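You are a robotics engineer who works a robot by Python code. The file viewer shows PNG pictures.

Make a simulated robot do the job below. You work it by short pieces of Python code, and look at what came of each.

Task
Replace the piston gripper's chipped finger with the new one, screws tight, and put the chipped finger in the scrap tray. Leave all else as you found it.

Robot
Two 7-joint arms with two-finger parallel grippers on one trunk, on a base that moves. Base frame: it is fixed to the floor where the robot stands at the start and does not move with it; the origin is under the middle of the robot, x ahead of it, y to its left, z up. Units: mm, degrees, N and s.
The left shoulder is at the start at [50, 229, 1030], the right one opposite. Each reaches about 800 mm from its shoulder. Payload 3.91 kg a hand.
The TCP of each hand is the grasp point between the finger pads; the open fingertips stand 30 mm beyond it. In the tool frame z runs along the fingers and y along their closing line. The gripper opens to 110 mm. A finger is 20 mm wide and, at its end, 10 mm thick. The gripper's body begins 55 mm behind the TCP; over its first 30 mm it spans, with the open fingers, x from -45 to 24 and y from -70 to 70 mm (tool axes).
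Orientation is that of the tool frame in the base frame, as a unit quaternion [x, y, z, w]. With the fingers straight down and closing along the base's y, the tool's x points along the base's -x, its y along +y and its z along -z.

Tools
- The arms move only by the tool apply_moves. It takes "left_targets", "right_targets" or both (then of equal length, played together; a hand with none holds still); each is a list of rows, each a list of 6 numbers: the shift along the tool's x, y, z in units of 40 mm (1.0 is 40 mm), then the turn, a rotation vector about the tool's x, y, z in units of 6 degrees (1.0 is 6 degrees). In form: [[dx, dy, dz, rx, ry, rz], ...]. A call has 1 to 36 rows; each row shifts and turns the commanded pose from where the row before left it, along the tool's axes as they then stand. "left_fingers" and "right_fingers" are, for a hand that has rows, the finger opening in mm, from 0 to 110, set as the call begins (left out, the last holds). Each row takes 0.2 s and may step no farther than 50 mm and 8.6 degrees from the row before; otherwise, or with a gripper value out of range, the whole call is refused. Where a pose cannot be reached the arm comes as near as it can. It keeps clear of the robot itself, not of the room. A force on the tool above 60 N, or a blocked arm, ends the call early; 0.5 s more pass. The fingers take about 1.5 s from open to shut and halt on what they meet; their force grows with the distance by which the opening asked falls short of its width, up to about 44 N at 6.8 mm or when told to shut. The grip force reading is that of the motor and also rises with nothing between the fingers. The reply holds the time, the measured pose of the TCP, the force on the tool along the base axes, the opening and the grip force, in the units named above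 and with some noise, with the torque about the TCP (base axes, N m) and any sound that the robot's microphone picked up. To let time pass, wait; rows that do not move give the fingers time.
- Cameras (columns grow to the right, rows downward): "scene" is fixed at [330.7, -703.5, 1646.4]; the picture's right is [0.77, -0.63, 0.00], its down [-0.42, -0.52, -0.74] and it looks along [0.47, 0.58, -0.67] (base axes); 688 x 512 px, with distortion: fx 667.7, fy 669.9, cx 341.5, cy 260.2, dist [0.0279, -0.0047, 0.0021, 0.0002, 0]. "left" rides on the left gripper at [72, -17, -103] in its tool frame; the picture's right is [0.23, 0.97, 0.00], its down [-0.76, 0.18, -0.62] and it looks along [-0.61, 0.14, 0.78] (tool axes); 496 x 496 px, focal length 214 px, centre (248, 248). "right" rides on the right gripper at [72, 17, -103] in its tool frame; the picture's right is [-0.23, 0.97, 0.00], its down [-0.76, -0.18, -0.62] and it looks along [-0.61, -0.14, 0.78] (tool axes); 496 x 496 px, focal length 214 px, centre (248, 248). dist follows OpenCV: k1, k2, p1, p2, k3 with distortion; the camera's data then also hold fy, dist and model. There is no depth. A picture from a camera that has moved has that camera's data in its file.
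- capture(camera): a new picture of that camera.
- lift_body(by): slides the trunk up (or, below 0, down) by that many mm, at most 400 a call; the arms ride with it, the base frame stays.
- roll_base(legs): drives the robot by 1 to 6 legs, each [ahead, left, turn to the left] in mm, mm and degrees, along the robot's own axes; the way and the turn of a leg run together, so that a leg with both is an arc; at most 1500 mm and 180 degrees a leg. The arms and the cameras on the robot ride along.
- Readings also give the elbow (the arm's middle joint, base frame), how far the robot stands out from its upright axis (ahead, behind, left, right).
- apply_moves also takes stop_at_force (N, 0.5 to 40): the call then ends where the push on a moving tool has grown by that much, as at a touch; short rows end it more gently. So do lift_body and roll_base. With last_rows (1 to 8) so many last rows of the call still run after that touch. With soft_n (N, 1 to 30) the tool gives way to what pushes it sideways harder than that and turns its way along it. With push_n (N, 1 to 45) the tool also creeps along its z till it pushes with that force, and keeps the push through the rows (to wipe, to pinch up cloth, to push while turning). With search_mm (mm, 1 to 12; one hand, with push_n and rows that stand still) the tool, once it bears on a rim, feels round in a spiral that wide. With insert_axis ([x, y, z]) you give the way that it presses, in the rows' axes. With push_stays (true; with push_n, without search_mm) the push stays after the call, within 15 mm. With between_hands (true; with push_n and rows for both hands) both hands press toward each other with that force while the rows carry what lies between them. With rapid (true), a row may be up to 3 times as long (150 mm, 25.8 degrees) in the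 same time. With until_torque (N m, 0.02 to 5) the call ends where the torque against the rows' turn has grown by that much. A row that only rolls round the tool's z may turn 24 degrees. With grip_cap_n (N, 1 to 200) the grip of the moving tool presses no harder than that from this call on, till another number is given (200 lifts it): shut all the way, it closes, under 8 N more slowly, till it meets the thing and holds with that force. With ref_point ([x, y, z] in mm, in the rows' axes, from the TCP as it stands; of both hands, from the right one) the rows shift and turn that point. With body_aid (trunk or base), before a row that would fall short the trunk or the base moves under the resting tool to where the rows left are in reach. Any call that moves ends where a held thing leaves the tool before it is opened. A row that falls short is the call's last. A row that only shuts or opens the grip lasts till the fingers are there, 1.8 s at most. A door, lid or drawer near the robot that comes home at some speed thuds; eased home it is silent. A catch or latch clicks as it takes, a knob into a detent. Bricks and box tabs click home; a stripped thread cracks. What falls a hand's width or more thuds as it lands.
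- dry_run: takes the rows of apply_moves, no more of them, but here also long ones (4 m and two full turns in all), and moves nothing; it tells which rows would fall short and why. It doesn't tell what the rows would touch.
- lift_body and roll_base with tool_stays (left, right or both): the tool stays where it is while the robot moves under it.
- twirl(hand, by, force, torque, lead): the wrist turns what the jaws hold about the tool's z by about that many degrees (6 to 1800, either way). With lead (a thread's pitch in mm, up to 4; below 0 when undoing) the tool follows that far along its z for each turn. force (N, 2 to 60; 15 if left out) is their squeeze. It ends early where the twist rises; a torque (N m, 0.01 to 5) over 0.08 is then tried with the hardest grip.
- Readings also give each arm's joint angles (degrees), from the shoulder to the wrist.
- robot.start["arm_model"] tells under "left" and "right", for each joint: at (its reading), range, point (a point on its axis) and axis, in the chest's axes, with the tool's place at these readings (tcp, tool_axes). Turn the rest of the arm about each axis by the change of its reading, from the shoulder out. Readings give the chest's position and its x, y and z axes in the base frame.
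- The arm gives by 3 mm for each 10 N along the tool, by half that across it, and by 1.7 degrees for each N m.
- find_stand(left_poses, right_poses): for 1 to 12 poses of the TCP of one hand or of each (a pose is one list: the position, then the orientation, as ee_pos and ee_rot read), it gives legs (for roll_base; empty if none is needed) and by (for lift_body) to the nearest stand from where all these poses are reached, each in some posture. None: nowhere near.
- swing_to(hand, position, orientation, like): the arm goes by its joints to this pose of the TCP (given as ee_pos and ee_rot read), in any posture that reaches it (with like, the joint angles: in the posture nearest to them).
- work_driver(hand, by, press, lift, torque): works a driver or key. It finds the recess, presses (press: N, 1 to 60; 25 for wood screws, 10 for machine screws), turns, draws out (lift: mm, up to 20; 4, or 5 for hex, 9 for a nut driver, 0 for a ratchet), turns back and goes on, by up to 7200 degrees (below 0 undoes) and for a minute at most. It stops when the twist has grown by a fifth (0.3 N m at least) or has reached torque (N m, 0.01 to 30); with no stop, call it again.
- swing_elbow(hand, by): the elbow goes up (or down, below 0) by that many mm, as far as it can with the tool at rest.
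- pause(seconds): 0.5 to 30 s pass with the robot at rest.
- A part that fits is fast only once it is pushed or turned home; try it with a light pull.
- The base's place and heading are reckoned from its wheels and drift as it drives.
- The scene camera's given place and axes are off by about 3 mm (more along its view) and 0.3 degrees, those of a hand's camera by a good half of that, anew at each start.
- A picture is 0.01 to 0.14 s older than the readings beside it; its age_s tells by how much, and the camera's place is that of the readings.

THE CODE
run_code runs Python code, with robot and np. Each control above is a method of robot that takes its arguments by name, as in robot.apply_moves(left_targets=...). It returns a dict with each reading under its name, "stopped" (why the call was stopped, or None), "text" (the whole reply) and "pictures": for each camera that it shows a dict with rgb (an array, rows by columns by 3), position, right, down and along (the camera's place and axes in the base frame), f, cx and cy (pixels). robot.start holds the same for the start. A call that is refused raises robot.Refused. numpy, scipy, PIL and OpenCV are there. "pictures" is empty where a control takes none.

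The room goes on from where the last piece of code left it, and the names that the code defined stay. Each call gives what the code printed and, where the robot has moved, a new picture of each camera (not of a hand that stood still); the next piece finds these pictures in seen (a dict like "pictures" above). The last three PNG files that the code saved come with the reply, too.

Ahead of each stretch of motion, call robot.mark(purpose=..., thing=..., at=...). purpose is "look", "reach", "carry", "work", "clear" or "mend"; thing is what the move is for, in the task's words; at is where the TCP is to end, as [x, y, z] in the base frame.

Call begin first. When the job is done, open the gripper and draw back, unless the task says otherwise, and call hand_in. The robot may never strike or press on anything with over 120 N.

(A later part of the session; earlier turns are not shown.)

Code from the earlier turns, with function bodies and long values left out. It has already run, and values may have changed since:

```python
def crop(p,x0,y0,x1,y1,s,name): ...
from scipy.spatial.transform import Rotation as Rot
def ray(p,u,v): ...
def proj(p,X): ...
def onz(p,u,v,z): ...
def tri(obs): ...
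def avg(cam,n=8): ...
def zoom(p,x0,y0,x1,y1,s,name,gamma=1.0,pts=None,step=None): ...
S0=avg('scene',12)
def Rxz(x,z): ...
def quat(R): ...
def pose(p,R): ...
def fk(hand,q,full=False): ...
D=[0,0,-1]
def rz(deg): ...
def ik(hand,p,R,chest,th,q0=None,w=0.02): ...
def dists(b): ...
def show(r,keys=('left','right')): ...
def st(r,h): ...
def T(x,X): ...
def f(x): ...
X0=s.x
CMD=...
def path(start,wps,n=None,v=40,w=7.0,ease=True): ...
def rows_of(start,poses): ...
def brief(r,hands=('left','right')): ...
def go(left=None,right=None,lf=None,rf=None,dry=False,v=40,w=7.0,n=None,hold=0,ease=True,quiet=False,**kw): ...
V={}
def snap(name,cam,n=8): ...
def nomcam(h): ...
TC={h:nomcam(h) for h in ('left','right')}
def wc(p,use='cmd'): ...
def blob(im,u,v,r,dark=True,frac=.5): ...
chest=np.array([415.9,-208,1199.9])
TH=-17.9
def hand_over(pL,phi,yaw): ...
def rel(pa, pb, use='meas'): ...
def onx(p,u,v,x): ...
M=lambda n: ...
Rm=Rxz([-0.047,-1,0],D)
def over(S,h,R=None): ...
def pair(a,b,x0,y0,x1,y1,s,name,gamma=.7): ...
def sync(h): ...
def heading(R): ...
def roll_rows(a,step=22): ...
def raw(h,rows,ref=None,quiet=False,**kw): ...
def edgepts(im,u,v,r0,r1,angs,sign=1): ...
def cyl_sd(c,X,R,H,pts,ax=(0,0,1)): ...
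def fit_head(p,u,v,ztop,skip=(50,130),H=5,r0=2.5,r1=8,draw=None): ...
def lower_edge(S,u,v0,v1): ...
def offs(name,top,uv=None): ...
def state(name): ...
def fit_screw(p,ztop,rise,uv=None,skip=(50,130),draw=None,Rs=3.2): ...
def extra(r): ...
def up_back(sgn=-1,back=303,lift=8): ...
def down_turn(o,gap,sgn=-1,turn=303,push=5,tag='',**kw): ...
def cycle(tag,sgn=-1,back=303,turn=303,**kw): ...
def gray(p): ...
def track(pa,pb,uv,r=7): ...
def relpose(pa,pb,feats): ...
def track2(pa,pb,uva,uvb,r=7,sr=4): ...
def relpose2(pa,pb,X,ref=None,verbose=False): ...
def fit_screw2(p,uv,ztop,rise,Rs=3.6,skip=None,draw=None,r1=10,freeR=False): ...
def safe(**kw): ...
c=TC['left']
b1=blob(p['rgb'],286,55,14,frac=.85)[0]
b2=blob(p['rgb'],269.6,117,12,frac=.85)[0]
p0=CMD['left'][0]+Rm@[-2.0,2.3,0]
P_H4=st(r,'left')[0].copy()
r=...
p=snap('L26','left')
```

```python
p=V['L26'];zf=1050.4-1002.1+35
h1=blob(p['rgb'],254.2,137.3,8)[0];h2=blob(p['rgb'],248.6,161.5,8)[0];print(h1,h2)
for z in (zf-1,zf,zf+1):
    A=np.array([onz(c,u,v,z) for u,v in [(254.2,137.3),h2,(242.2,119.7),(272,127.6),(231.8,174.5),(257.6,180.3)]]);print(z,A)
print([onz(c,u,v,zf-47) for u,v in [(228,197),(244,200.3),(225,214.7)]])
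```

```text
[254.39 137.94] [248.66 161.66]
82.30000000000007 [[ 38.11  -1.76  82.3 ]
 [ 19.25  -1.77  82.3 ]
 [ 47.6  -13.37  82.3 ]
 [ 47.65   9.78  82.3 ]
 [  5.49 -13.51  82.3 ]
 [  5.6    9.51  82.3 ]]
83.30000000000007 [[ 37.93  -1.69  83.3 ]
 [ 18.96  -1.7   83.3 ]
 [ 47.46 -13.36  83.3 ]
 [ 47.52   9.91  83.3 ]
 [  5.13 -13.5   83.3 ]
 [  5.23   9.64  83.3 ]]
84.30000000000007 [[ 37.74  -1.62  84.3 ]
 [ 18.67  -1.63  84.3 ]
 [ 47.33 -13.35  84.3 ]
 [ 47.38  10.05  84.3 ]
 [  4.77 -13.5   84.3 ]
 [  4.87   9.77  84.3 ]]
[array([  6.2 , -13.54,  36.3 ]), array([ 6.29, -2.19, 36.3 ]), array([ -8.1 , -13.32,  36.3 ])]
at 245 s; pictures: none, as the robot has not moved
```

```python
p0=CMD['left'][0]+Rm@[-1.4,-2.0,0]
r=go(left=[(p0+[0,0,-12],Rm),(p0+[0,0,-45],Rm)],v=15,hold=1,lf=34)
p=snap('L27','left');zoom(p,195,115,315,260,7,'b.png',gamma=.7)
def holes(p,z,x0=20.3,y0=0.4,r=8):
    out=[]
    for x in (x0+19,x0):
        uv=proj(TC['left'],[x,y0,z])[0];b=blob(p['rgb'],*uv,r)[0];b=blob(p['rgb'],*b,r)[0];out.append(onz(TC['left'],*b,z))
    return np.array(out)
print(holes(p,38.3))
```

```text
stopped: None clock 246.5
left [ 789.  -145.5 1005.2] dev [-0.06  1.7   0.2 ] rot dev [ 0.    0.16 -0.06] F [-0.6, -0.1, -0.3] T [-0.02, -0.01, -0.02] gap 33.9 grip 0.1 
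   q [104.6, 50.7, -107.3, 130.1, -86.5, 79.7, 2.8] elbow [796.3, 149.9, 1248.2]
  >> left joints allow a turn about the tool's z of: [170.0, -170.0]
[[40.74  1.7  38.3 ]
 [21.91  1.55 38.3 ]]
at 246 s; pictures: scene, left, b.png
```

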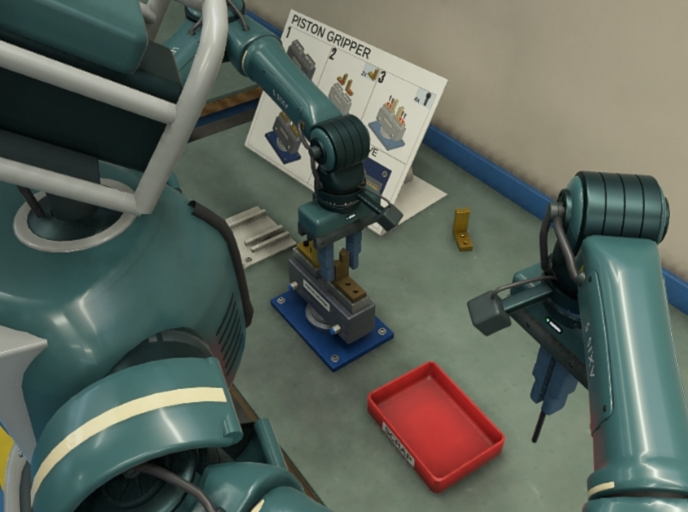

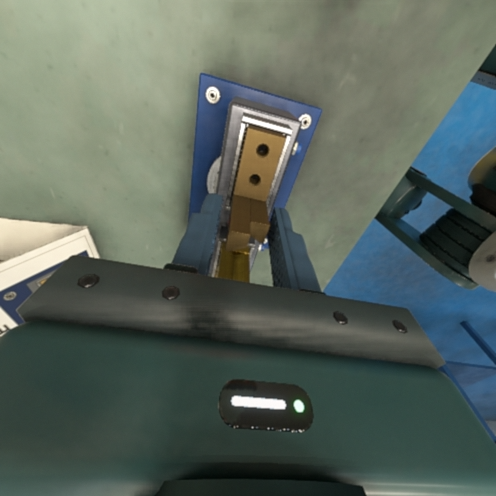

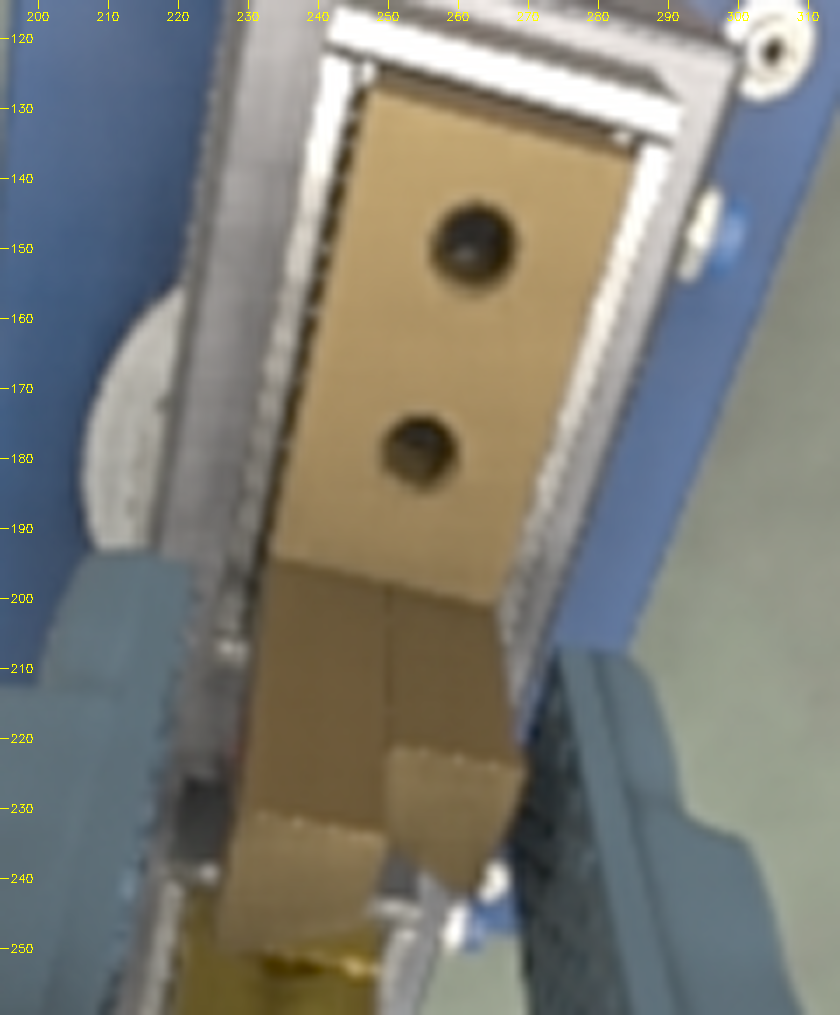

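```python
r=go(left=[(CMD['left'][0]+Rm@[1.0,1.1,0],Rm)],n=1,quiet=True)
r=go(left=[(CMD['left'][0],Rm)],n=1,lf=0,grip_cap_n=35)
G_F=[CMD['left'][0].copy(),st(r,'left')];p=snap('L28','left');print(holes(p,38.3))
robot.mark(purpose='carry',thing="chipped finger",at=[772,-349,900])
r=go(left=[(CMD['left'][0]+[0,0,16],Rm)],n=3,ease=False,stop_at_force=10)
p=snap('L29','left');print(holes(p,38.3));zoom(p,195,100,315,245,7,'b.png',gamma=.7)
```

```text
stopped: None clock 247.7
left [ 787.6 -148.2 1005.5] dev [-0.32 -0.06  0.5 ] rot dev [ 0.    0.16 -0.06] F [-0.9, 0.7, -0.2] T [0.0, 0.0, -0.01] gap 23.3 grip 34.2 
   q [104.6, 50.6, -107.2, 130.2, -86.5, 79.6, 3.0] elbow [797.6, 147.0, 1250.7]
  >> left joints allow a turn about the tool's z of: [170.0, -170.0]
[[39.86  0.74 38.3 ]
 [20.97  0.55 38.3 ]]
stopped: None clock 248.7
left [ 788.1 -147.9 1022. ] dev [0.18 0.24 1.  ] rot dev [0.   0.16 0.02] F [-0.1, 0.9, -1.4] T [0.05, 0.0, -0.02] gap 23.3 grip 34.7 
   q [106.3, 50.7, -105.5, 130.0, -83.7, 81.4, 2.5] elbow [796.6, 151.9, 1253.4]
  >> left joints allow a turn about the tool's z of: [170.0, -170.0]
[[39.85  0.74 38.3 ]
 [20.91  0.6  38.3 ]]
at 249 s; pictures: scene, left, b.png
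```

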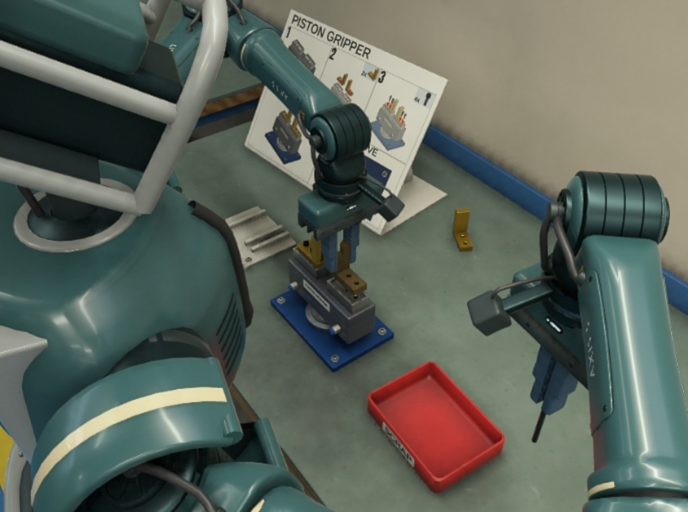

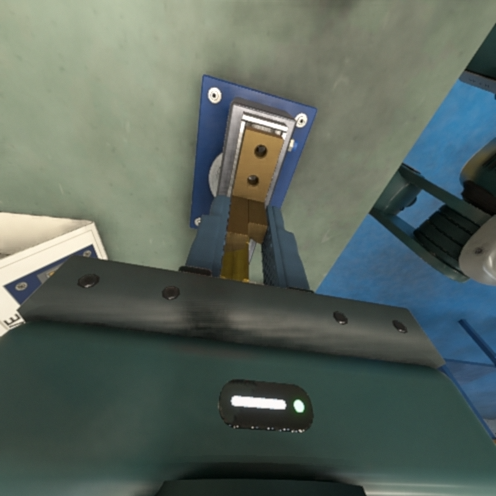

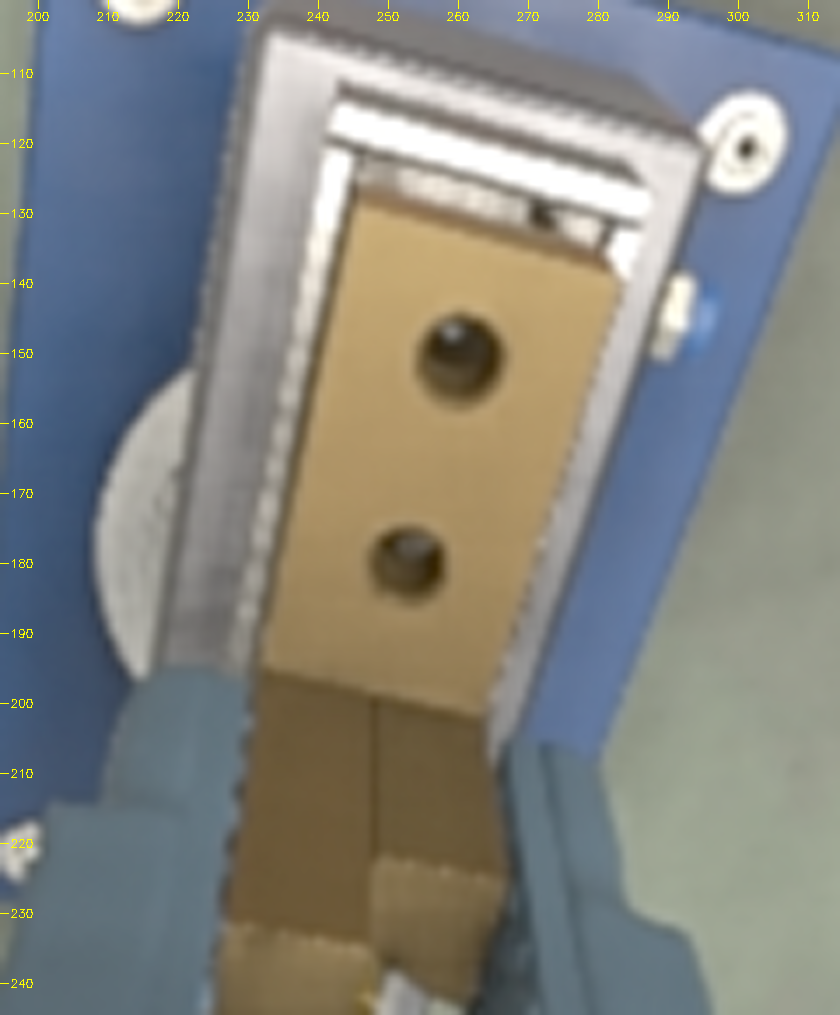

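```python
r=safe(left=[([785,-250,1032],Rm),([774,-340,975],Rm),([772,-349,940],Rm),([772,-349,912],Rm)])
p=snap('L30','left')
S9=avg('scene',12);zoom(S9,310,250,385,320,13,'a.png',gamma=.8)
```

```text
9 rows every row is in reach
stopped: None clock 250.9
left [ 769.9 -347.5  911.6] dev [-2.1  1.5 -0.4] rot dev [0.   0.16 0.02] F [-0.1, 0.0, -2.3] T [0.04, 0.01, 0.02] gap 23.3 grip 34.4 
   q [91.8, 9.0, -109.6, 98.5, -90.9, 70.7, 14.5] elbow [836.6, -72.3, 1202.2]
  >> left joints allow a turn about the tool's z of: [180.0, -160.0]
at 251 s; pictures: scene, left, a.png
```

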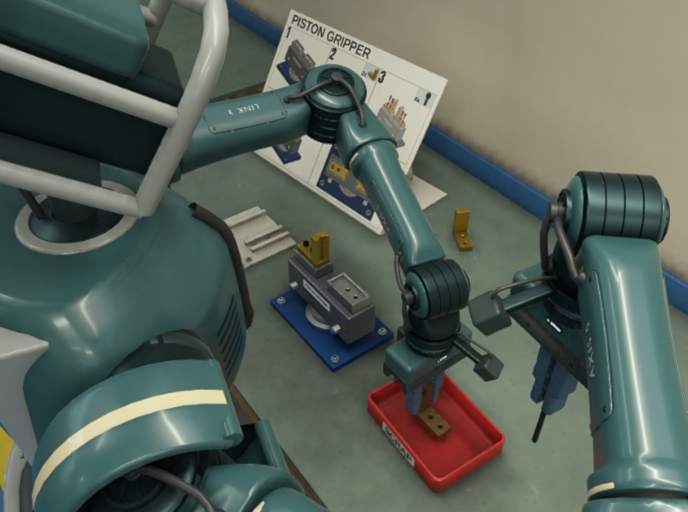

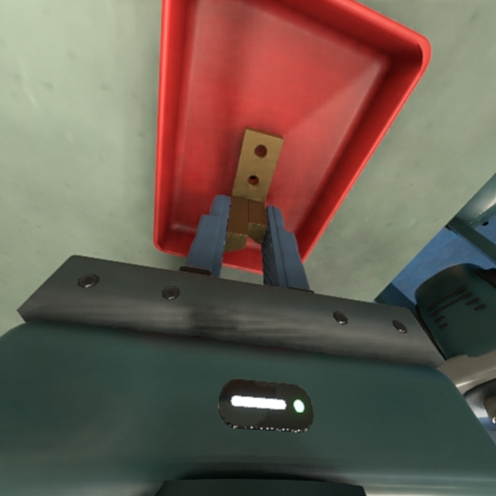

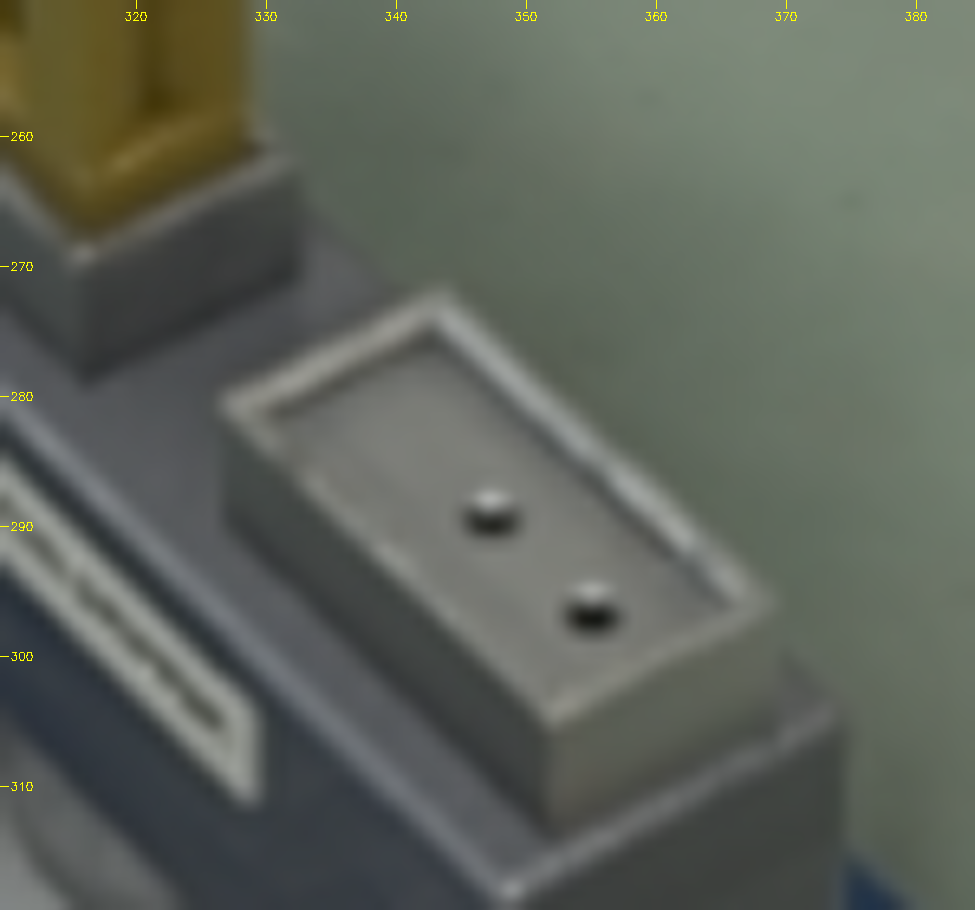

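```python
r=go(left=[([772,-349,890],Rm)],n=6,ease=False,stop_at_force=5)
assert r['stopped']
ZT=r['left_ee_pos'][2]
robot.mark(purpose='clear',thing="chipped finger",at=[772,-349,960])
r=go(left=[(CMD['left'][0],Rm)],n=1,lf=42,quiet=True)
print([T(X0,X) for X in ([1100.94,-110.64,858],[1091.17,-126.45,858])])
zoom(V['R20'],25,180,85,250,12,'a.png',gamma=.8);zoom(V['R10'],385,205,460,260,12,'b.png',gamma=.8)
```

```text
stopped: stopped in row 5 (left hand): the force on the tool changed by as much as was asked; the commanded pose now lies on the row's line, as far along as the tool got clock 252.4
left [ 769.9 -347.6  902.6] dev [-2.1  1.4 12.6] rot dev [ 0.    0.16 -0.06] F [-0.3, -0.2, -2.0] T [0.02, 0.01, 0.01] gap 23.3 grip 34.4 
   q [90.9, 8.7, -110.1, 97.9, -91.7, 70.1, 14.4] elbow [836.9, -71.8, 1197.9]
  >> left joints allow a turn about the tool's z of: [180.0, -160.0]
  >> stopped in row 5 (left hand): the force on the tool changed by as much as was asked; the commanded pose now lies on the row's line, as far along as the tool got
[array([1102.8 , -120.16,  855.47]), array([1092.87, -135.86,  855.47])]
at 253 s; pictures: scene, left, a.png, b.png
```

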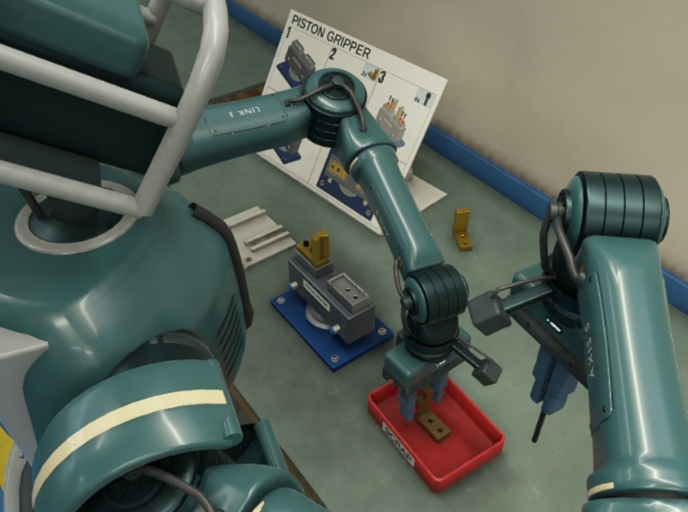

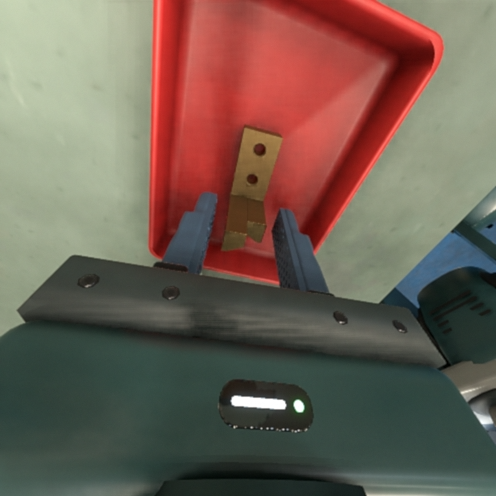

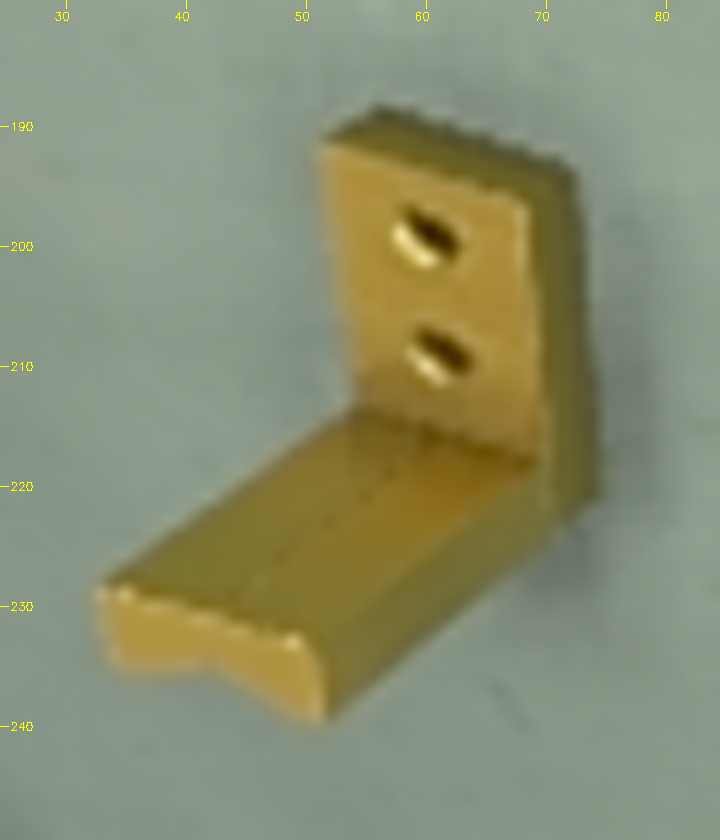

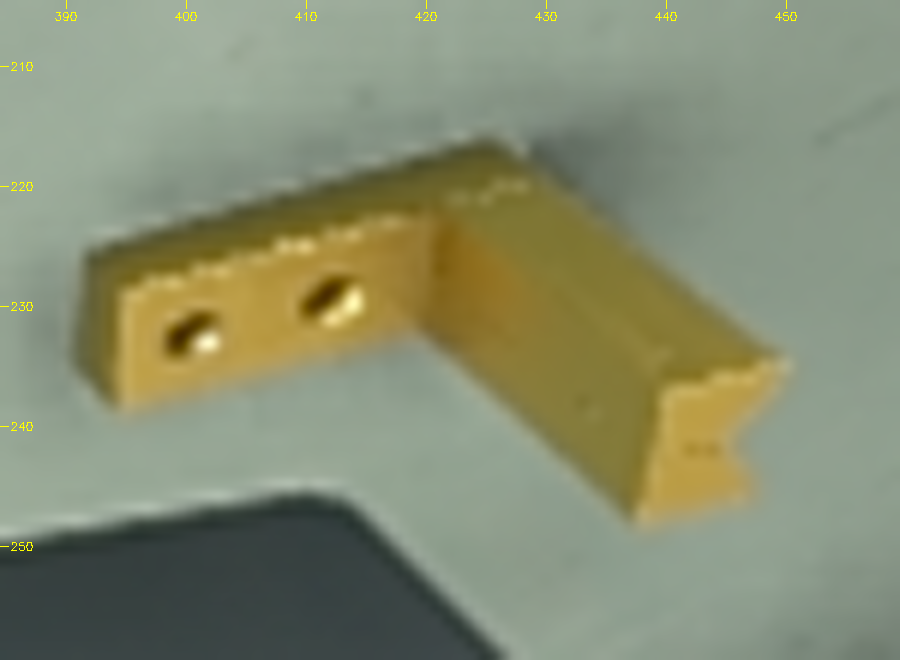

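```python
Sx=dict(S0);Rt=rz(X0[2]);Sx['position']=T(X0,S0['position'])
for k in ('right','down','along'): Sx[k]=Rt@S0[k]
print('top corner',tri([(Sx,447.5,80),(M('L2'),402,295.5)]),'bottom',tri([(Sx,381,235),(M('L2'),363.5,174.5)]))
NO=tri([(Sx,464.8,242.2),(M('R20'),60,199.2),(M('R10'),400.6,232.5)]);NI=tri([(Sx,462.1,235.7),(M('R20'),61,209.2),(M('R10'),412.3,229.7)]);print(NO,NI)
for n,a,b in (('R20',(60,199.2),(61,209.2)),('R10',(400.6,232.5),(412.3,229.7))): print(onz(M(n),*a,860),onz(M(n),*b,860))
print(onz(Sx,464.8,242.2,860),onz(Sx,462.1,235.7,860))
e=NO[0]-NI[0];e[2]=0;e/=np.linalg.norm(e);Rn=Rxz(e,D);PN=NI[0]-e*21+[0,0,38.3];print(e,PN)
for off in (0,20):
    print([ (PN+Rn@[x+off,y,0])[:2] for x in (-45,24) for y in (-72,72)])
print(ik('left',PN,Rn,chest,TH,q0=r['left_joint angles']))
```

```text
top corner (array([1170.49,   12.21, 1092.66]), [array([ 1.32, -0.72]), array([ 0.61, -1.05])]) bottom (array([1005.02,   -4.8 ,  835.94]), [array([-0.84, -0.24]), array([-0.63,  0.39])])
(array([1095.09, -135.48,  855.11]), [array([ 0.64, -0.49]), array([0.8 , 0.65]), array([-0.84, -0.12])]) (array([1105.32, -119.48,  855.42]), [array([ 0.66, -0.75]), array([0.73, 0.39]), array([-0.93, -0.27])])
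[1090.65 -138.28  860.  ] [1101.26 -122.03  860.  ]
[1091.14 -134.56  860.  ] [1102.02 -118.88  860.  ]
[1088.47 -139.13  860.  ] [1098.34 -123.52  860.  ]
[-0.54 -0.84  0.  ] [1116.64 -101.79  893.72]
[array([1201.54, -102.69]), array([1080.24,  -25.09]), array([1164.36, -160.81]), array([1043.06,  -83.21])]
[array([1190.76, -119.54]), array([1069.47,  -41.93]), array([1153.58, -177.66]), array([1032.28, -100.05])]
(array([ 78.77,  21.93, -90.15,  27.62, -90.99,  78.77, -98.92]), np.float64(0.003121155288938557), array([ 839.14,   -1.84, 1142.39]))
at 253 s; pictures: none, as the robot has not moved
```

```python
PN=np.array([1112.5,-104,898.3])
robot.mark(purpose='reach',thing="new finger",at=PN.tolist())
r=safe(left=[([772,-349,955],Rm),([900,-300,985],rz(-10)@Rm),(PN+60*e+[0,0,65],Rn),(PN+22*e+[0,0,50],Rn)],hold=1)
p=snap('L31','left');zoom(p,195,130,315,270,7,'b.png',gamma=.8)
```

```text
14 rows every row is in reach
stopped: None clock 256.1
left [1103.  -123.1  947.9] dev [ 2.36 -0.57 -0.4 ] rot dev [-0.38  0.45 -0.16] F [-1.0, -0.4, 0.5] T [-0.01, -0.01, -0.01] gap 41.4 grip 0.1 
   q [87.7, 25.4, -101.1, 39.7, -81.5, 81.1, -90.8] elbow [841.3, 17.2, 1184.5]
  >> left joints allow a turn about the tool's z of: [80.0, -260.0]
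at 256 s; pictures: scene, left, b.png
```

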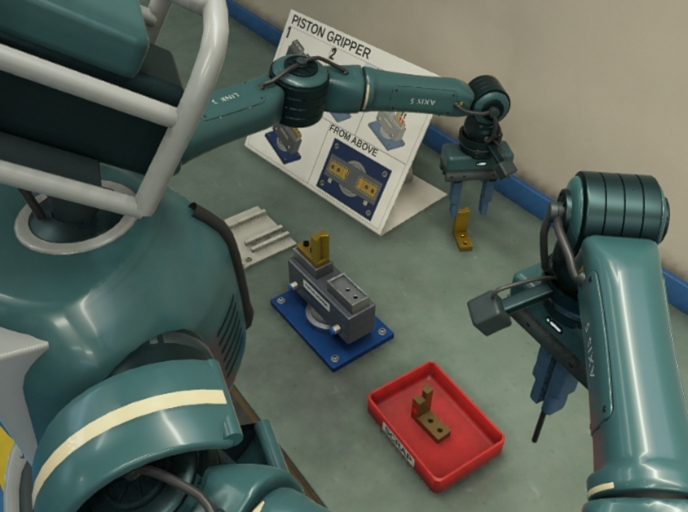

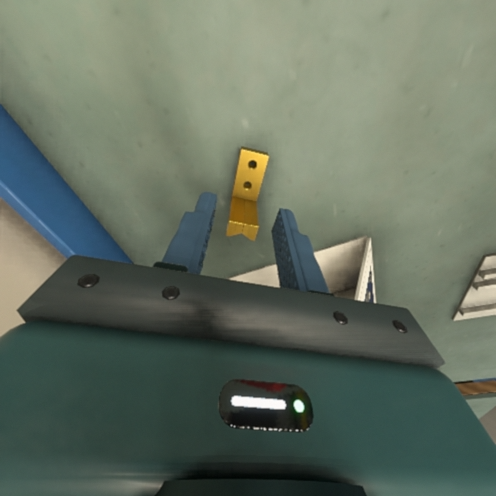

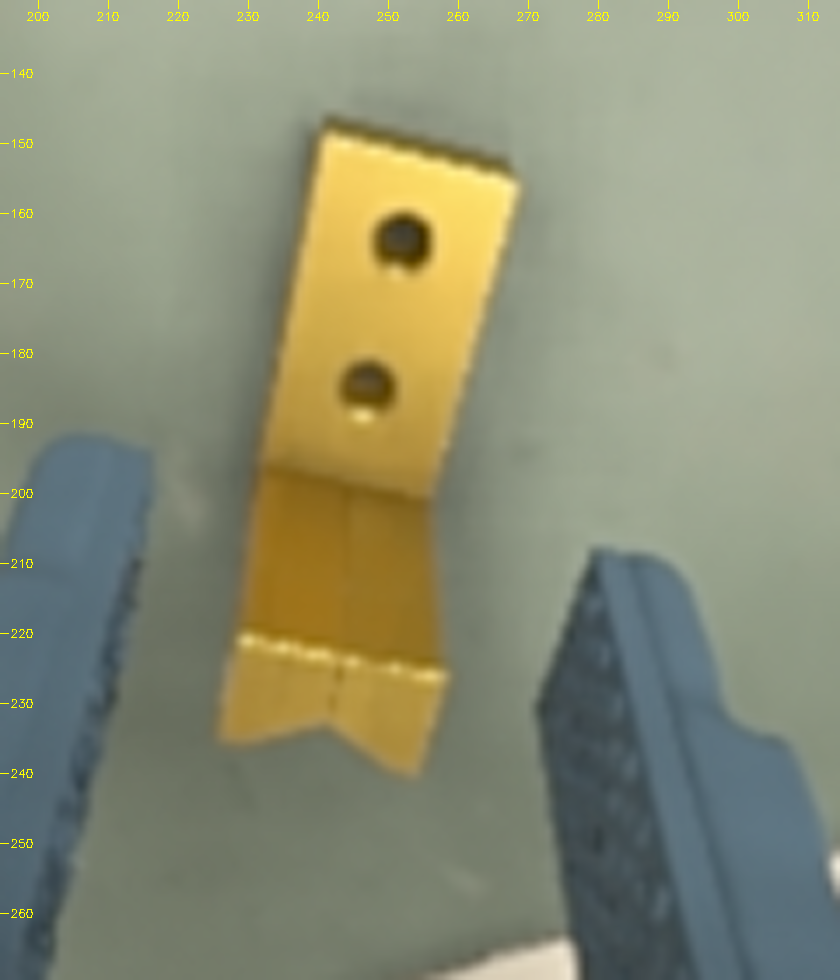

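```python
p=V['L31']
for z in (85,87,89,91):
    A=np.array([onz(c,u,v,z) for u,v in [(252.1,164.6),(247,185.6),(240.8,148.2),(269,155.3),(231.5,195.8),(256.2,200.7)]]);print(z,A[:,:2].tolist() and A[:,:2].round(2).tolist(),'len',(A[2,0]+A[3,0]-A[4,0]-A[5,0])/2,'w',A[3,1]-A[2,1])
    print('   top',np.array([onz(c,u,v,z-47) for u,v in [(228.3,220.3),(258.7,226),(225.7,235.8),(254.3,240.6)]])[:,:2].round(2).tolist())
cw=M('L31');print('sheet corner',onz(cw,371,237,851),'edge',[ (lambda o,d:o+d*(-10-o[1])/d[1])(*ray(cw,u,v)) for u,v in [(367,238),(358,298)]])
zoom(p,290,220,400,320,8,'a.png')
```

```text
85 [[16.78, 1.83], [-2.31, 1.75], [27.34, -10.24], [27.27, 13.7], [-15.24, -10.15], [-14.83, 13.59]] len 42.346381677500226 w 23.939719835478606
   top [[-13.3, -10.08], [-13.01, 13.67], [-27.95, -9.66], [-27.4, 13.79]]
87 [[16.18, 2.01], [-3.11, 1.93], [26.86, -10.19], [26.79, 14.0], [-16.18, -10.1], [-15.77, 13.9]] len 42.79976906162765 w 24.196033752346686
   top [[-14.52, -10.02], [-14.23, 14.08], [-29.39, -9.58], [-28.83, 14.2]]
89 [[15.58, 2.18], [-3.91, 2.1], [26.38, -10.14], [26.31, 14.31], [-17.12, -10.06], [-16.7, 14.2]] len 43.253156445755046 w 24.452347669214767
   top [[-15.75, -9.95], [-15.46, 14.48], [-30.83, -9.51], [-30.26, 14.61]]
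91 [[14.99, 2.36], [-4.71, 2.28], [25.89, -10.1], [25.82, 14.61], [-18.06, -10.01], [-17.64, 14.5]] len 43.706543829882456 w 24.708661586082847
   top [[-16.98, -9.89], [-16.68, 14.89], [-32.27, -9.44], [-31.69, 15.02]]
sheet corner [991.01 -11.24 851.  ] edge [array([994.74, -10.  , 849.55]), array([1034.32,  -10.  ,  925.19])]
at 256 s; pictures: a.png
```

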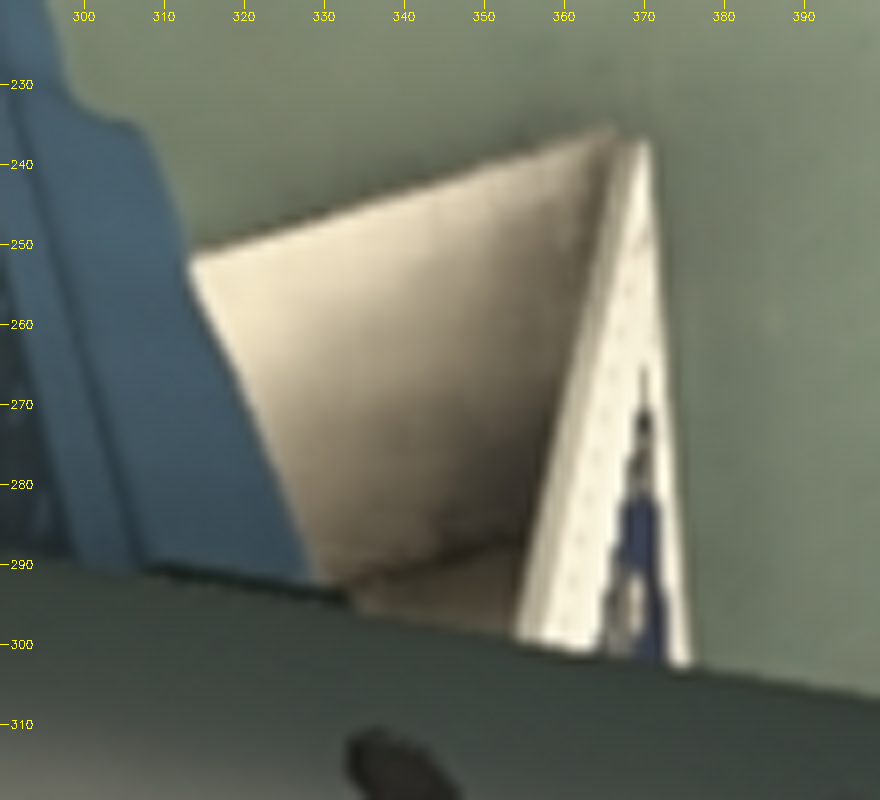

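```python
Rn2=Rot.from_rotvec(np.radians([0.35,-0.35,0.1])).as_matrix()@Rn
p0=CMD['left'][0]+st(r,'left')[1]@[-23.8,1.3,48.2]
r=safe(left=[(p0+[0,0,22]+4*e,Rn2),(p0,Rn2)],n=7,ease=False,lf=34,stop_at_force=8)
p=snap('L32','left');zoom(p,195,115,315,260,7,'b.png',gamma=.8);print(holes(p,38.3))
```

```text
7 rows every row is in reach
stopped: None clock 258.7
left [1115.5 -105.4  902. ] dev [ 3.45 -3.27  2.13] rot dev [ 0.17  0.11 -0.1 ] F [0.8, 0.6, -0.7] T [0.01, 0.01, -0.01] gap 33.5 grip 0.1 
   q [82.3, 22.1, -101.0, 29.4, -81.9, 77.1, -97.6] elbow [838.0, 0.3, 1154.6]
  >> left joints allow a turn about the tool's z of: [70.0, -270.0]
[[40.46  1.61 38.3 ]
 [21.78  1.68 38.3 ]]
at 259 s; pictures: scene, left, b.png
```

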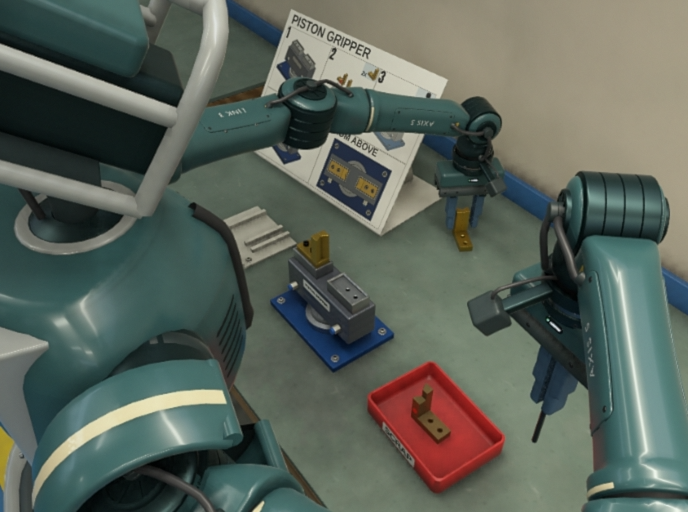

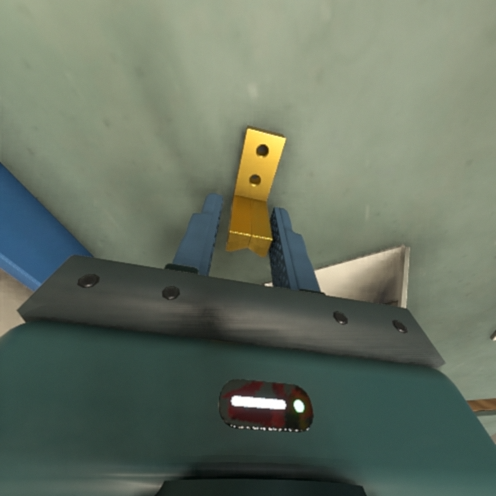

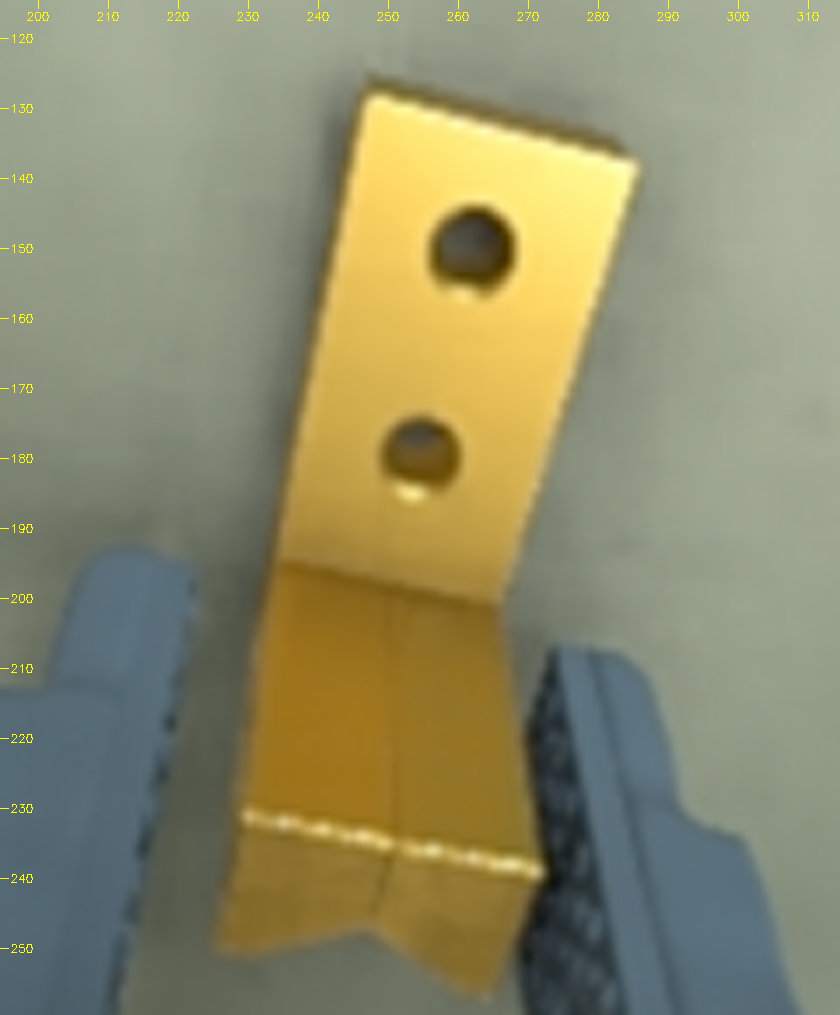

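```python
r=go(left=[(CMD['left'][0]+Rn2@[0.8,1.0,0],Rn2)],n=1,quiet=True)
r=go(left=[(CMD['left'][0],Rn2)],n=1,lf=0,grip_cap_n=40)
p=snap('L33','left');print(holes(p,38.3))
assert 21<r['left_finger_gap']<25
tgt=G_F[1][0]+[0,0,17]-np.array([1.0,-0.5,1.0])
robot.mark(purpose='carry',thing="new finger",at=G_F[1][0].tolist())
p0=CMD['left'][0]
r=safe(left=[(p0+[0,0,14]+3*e,Rn2),(p0+45*e+[0,0,60],Rn2),([900,-170,1045],rz(-8)@Rm),(tgt+[8,-6,22],Rm),(tgt,Rm)],hold=1,v=35)
p=snap('L34','left');print(holes(p,38.3));pair(V['L29'],p,215,100,315,245,6,'b.png',gamma=.8)
```

```text
stopped: None clock 259.9
left [1113.1 -104.1  900.3] dev [ 2.32 -1.83  0.43] rot dev [ 0.33  0.07 -0.1 ] F [0.2, 0.0, 0.8] T [0.01, 0.01, 0.02] gap 23.7 grip 44.0 
   q [82.4, 22.6, -101.1, 30.5, -82.0, 77.0, -97.0] elbow [838.7, -0.0, 1155.2]
  >> left joints allow a turn about the tool's z of: [70.0, -270.0]
[[40.03  0.39 38.3 ]
 [21.32  0.34 38.3 ]]
14 rows every row is in reach
stopped: None clock 263.1
left [ 789.9 -148.7 1023.2] dev [ 3.3 -1.   1.7] rot dev [-0.16  0.   -0.06] F [-0.7, 0.2, -1.4] T [-0.01, -0.01, 0.0] gap 23.6 grip 44.4 
   q [106.2, 50.9, -104.5, 129.8, -83.3, 82.0, 2.3] elbow [797.7, 149.6, 1253.5]
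  >> left joints allow a turn about the tool's z of: [170.0, -170.0]
[[40.02  0.43 38.3 ]
 [21.5   0.32 38.3 ]]
at 263 s; pictures: scene, left, b.png
```

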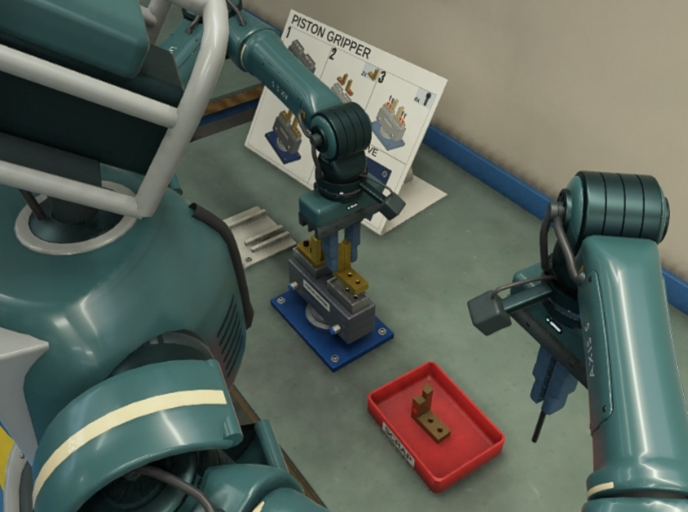

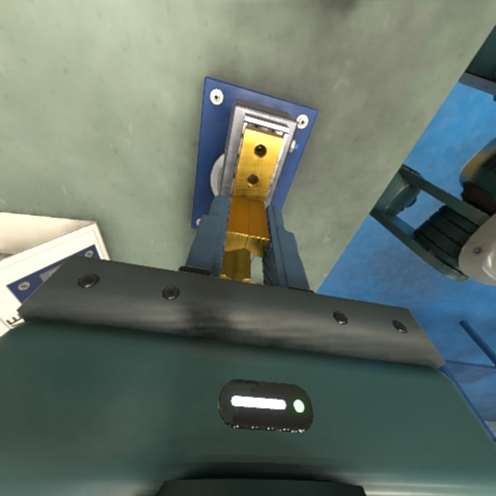

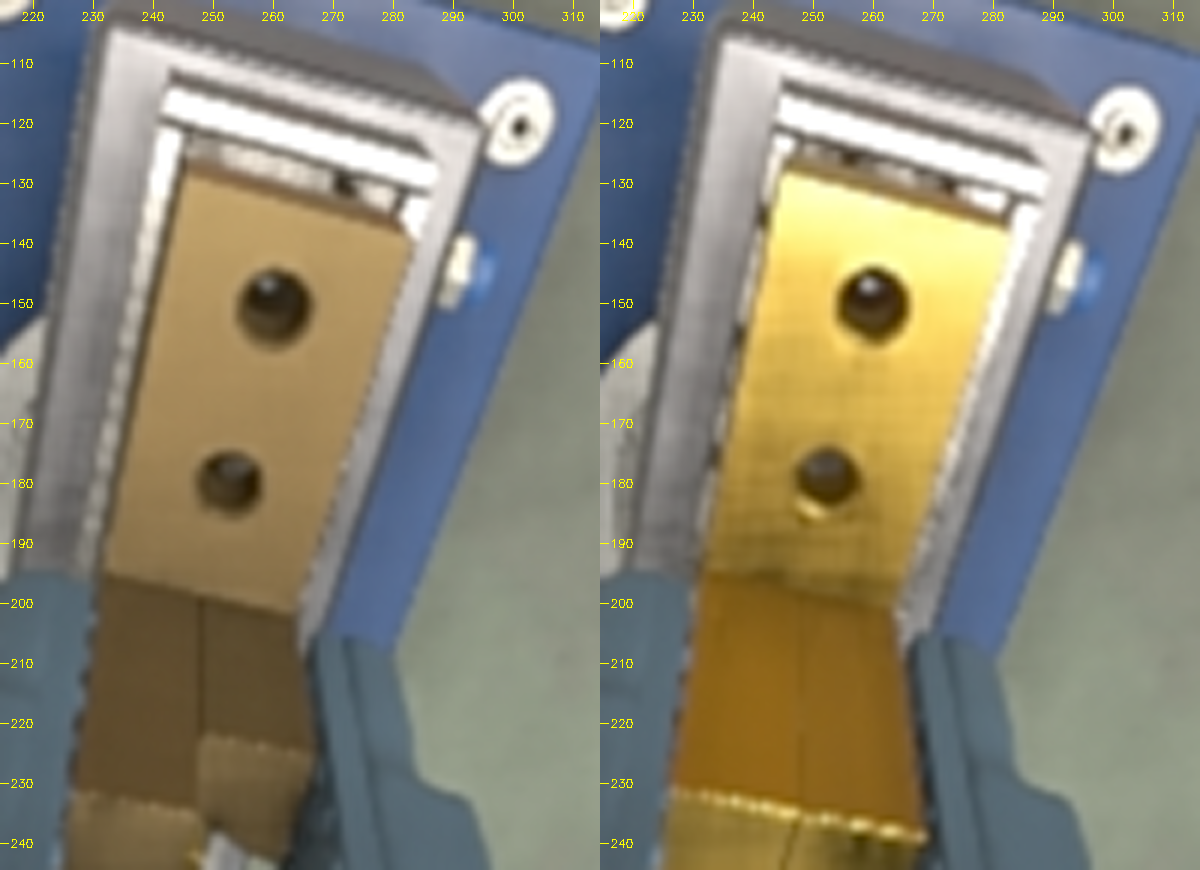

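```python
c29=wc(V['L29'],'meas')
FL=[(214.5,95.5,864),(301,120,864),(232,103,945),(295,120,945),(243,112,961),(287,126,961),(294,144,915),(203,75,860),(316,108,860),(198,221,864),(94,222,851),(88,255,880),(192,227,860)]
XL=np.array([onz(c29,u,v,z) for u,v,z in FL]);REF=np.array([21,0.5,48.])
print('29->34',relpose2(V['L29'],V['L34'],XL,ref=REF,verbose=True))
print('29->28',relpose2(V['L29'],V['L28'],XL,ref=REF))
```

```text
[[-0.12 -0.13]
 [-0.13  0.12]
 [-0.04  0.08]
 [ 0.1   0.12]
 [ 0.05 -0.03]
 [-0.01 -0.05]
 [-0.16 -0.17]
 [ 0.01  0.02]
 [ 0.04 -0.05]
 [ 0.36  0.22]
 [-0.01 -0.1 ]
 [-0.04 -0.08]
 [ 0.25  0.78]]
29->34 (array([ 1.46, -0.59,  1.28, -0.09, -0.04,  0.09]), np.float64(0.0891789983804756), 13)
29->28 (array([ -0.67,   0.48, -16.09,  -0.17,  -0.05,   0.01]), np.float64(0.11070385593424703), 12)
at 263 s; pictures: none, as the robot has not moved
```

```python
r=go(left=[(CMD['left'][0]+[-1.7,0.7,-10.5],Rm)],n=2,hold=1)
p=snap('L35','left')
c28=wc(V['L28'],'meas')
print('28->35',relpose2(V['L28'],p,XL,ref=REF));print('29->35',relpose2(V['L29'],p,XL,ref=REF))
pair(V['L28'],p,215,100,315,245,6,'b.png',gamma=.8)
```

```text
stopped: None clock 263.9
left [ 788.8 -148.3 1013.3] dev [ 3.9 -1.3  2.3] rot dev [-0.16  0.   -0.23] F [-0.4, 0.0, -1.5] T [0.03, -0.01, 0.02] gap 23.6 grip 43.7 
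   q [104.8, 50.9, -105.4, 130.3, -85.3, 81.0, 2.8] elbow [795.7, 147.0, 1246.1]
  >> left joints allow a turn about the tool's z of: [170.0, -170.0]
28->35 (array([ 0.49, -0.43,  6.51,  0.05,  0.07,  0.13]), np.float64(0.06479357274501041), 13)
29->35 (array([-0.24,  0.07, -9.63, -0.12,  0.01,  0.18]), np.float64(0.09335307306808005), 12)
at 264 s; pictures: scene, left, b.png
```

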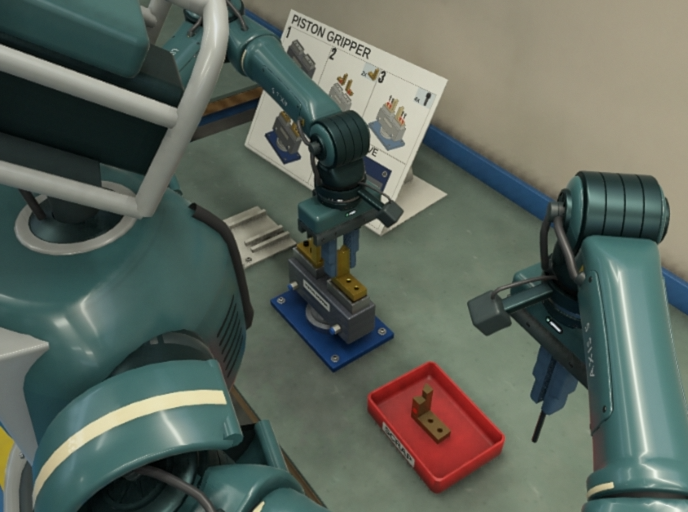

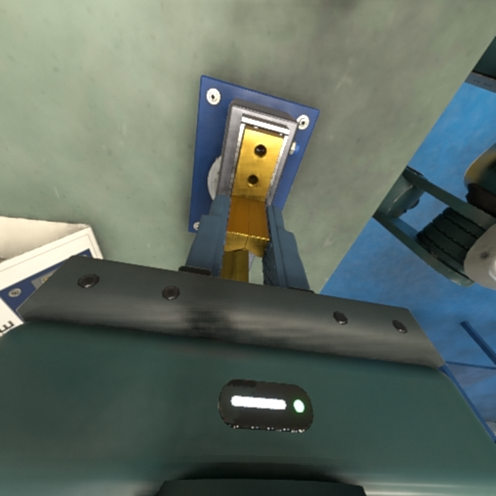

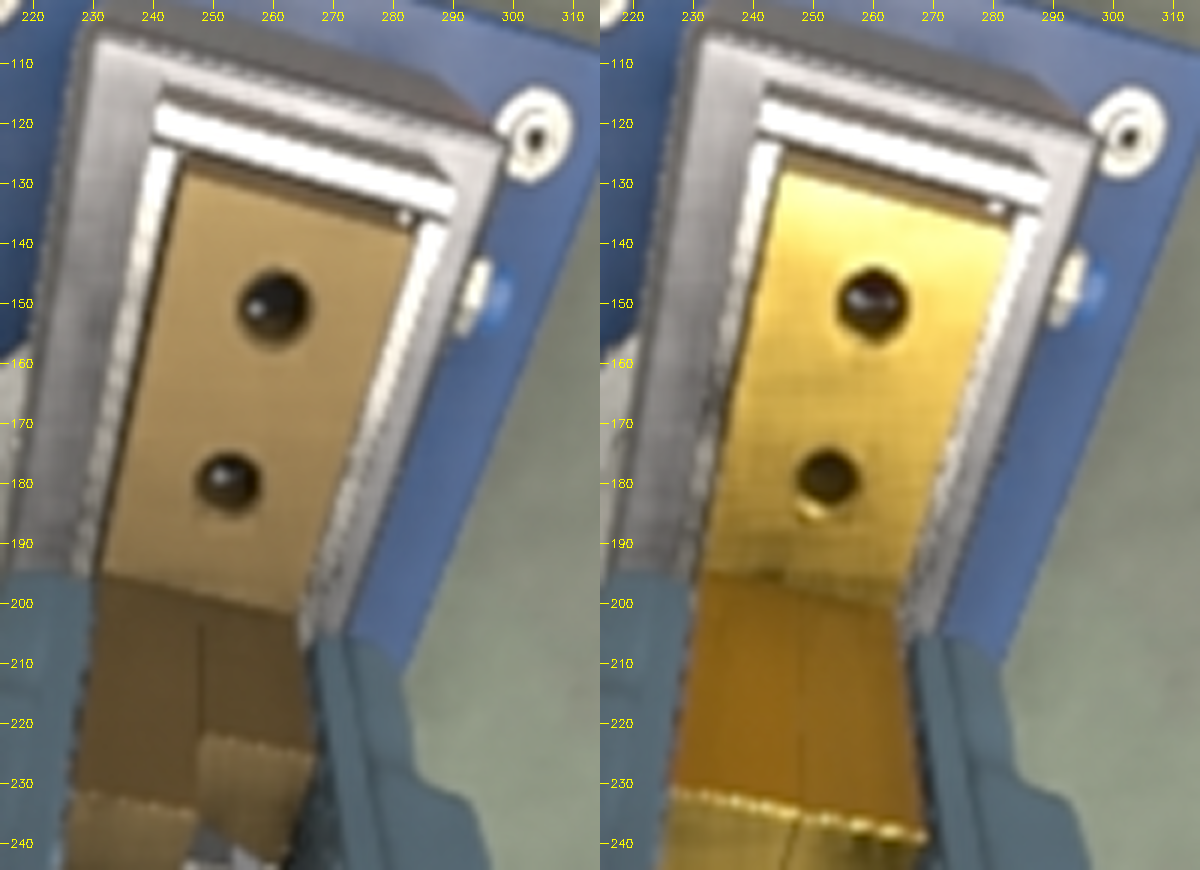

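```python
p0=CMD['left'][0]+[-0.6,0.5,0]
r=go(left=[(p0+[0,0,-1],Rm),(p0+[0,0,-11],Rm)],n=7,ease=False,stop_at_force=8)
p=snap('L36','left')
print('28->36',relpose2(V['L28'],p,XL,ref=REF),holes(p,38.3))
pair(V['L28'],p,215,100,315,245,6,'b.png',gamma=.8)
```

```text
stopped: stopped in row 7 (left hand): the force on the tool changed by as much as was asked; the commanded pose now lies on the row's line, as far along as the tool got clock 265.9
left [ 786.1 -147.4 1006.9] dev [ 1.8 -0.9  6.9] rot dev [ 0.08 -0.08 -0.06] F [0.6, 0.4, -2.5] T [0.02, -0.05, 0.0] gap 23.6 grip 44.1 
   q [103.7, 50.7, -106.5, 130.6, -87.3, 80.1, 3.5] elbow [798.0, 150.0, 1247.3]
  >> left joints allow a turn about the tool's z of: [170.0, -170.0]
  >> stopped in row 7 (left hand): the force on the tool changed by as much as was asked; the commanded pose now lies on the row's line, as far along as the tool got
28->36 (array([-0.48,  0.45,  0.98,  0.04, -0.04, -0.06]), np.float64(0.043144949210869754), 13) [[40.06  0.43 38.3 ]
 [21.56  0.33 38.3 ]]
at 266 s; pictures: scene, left, b.png
```

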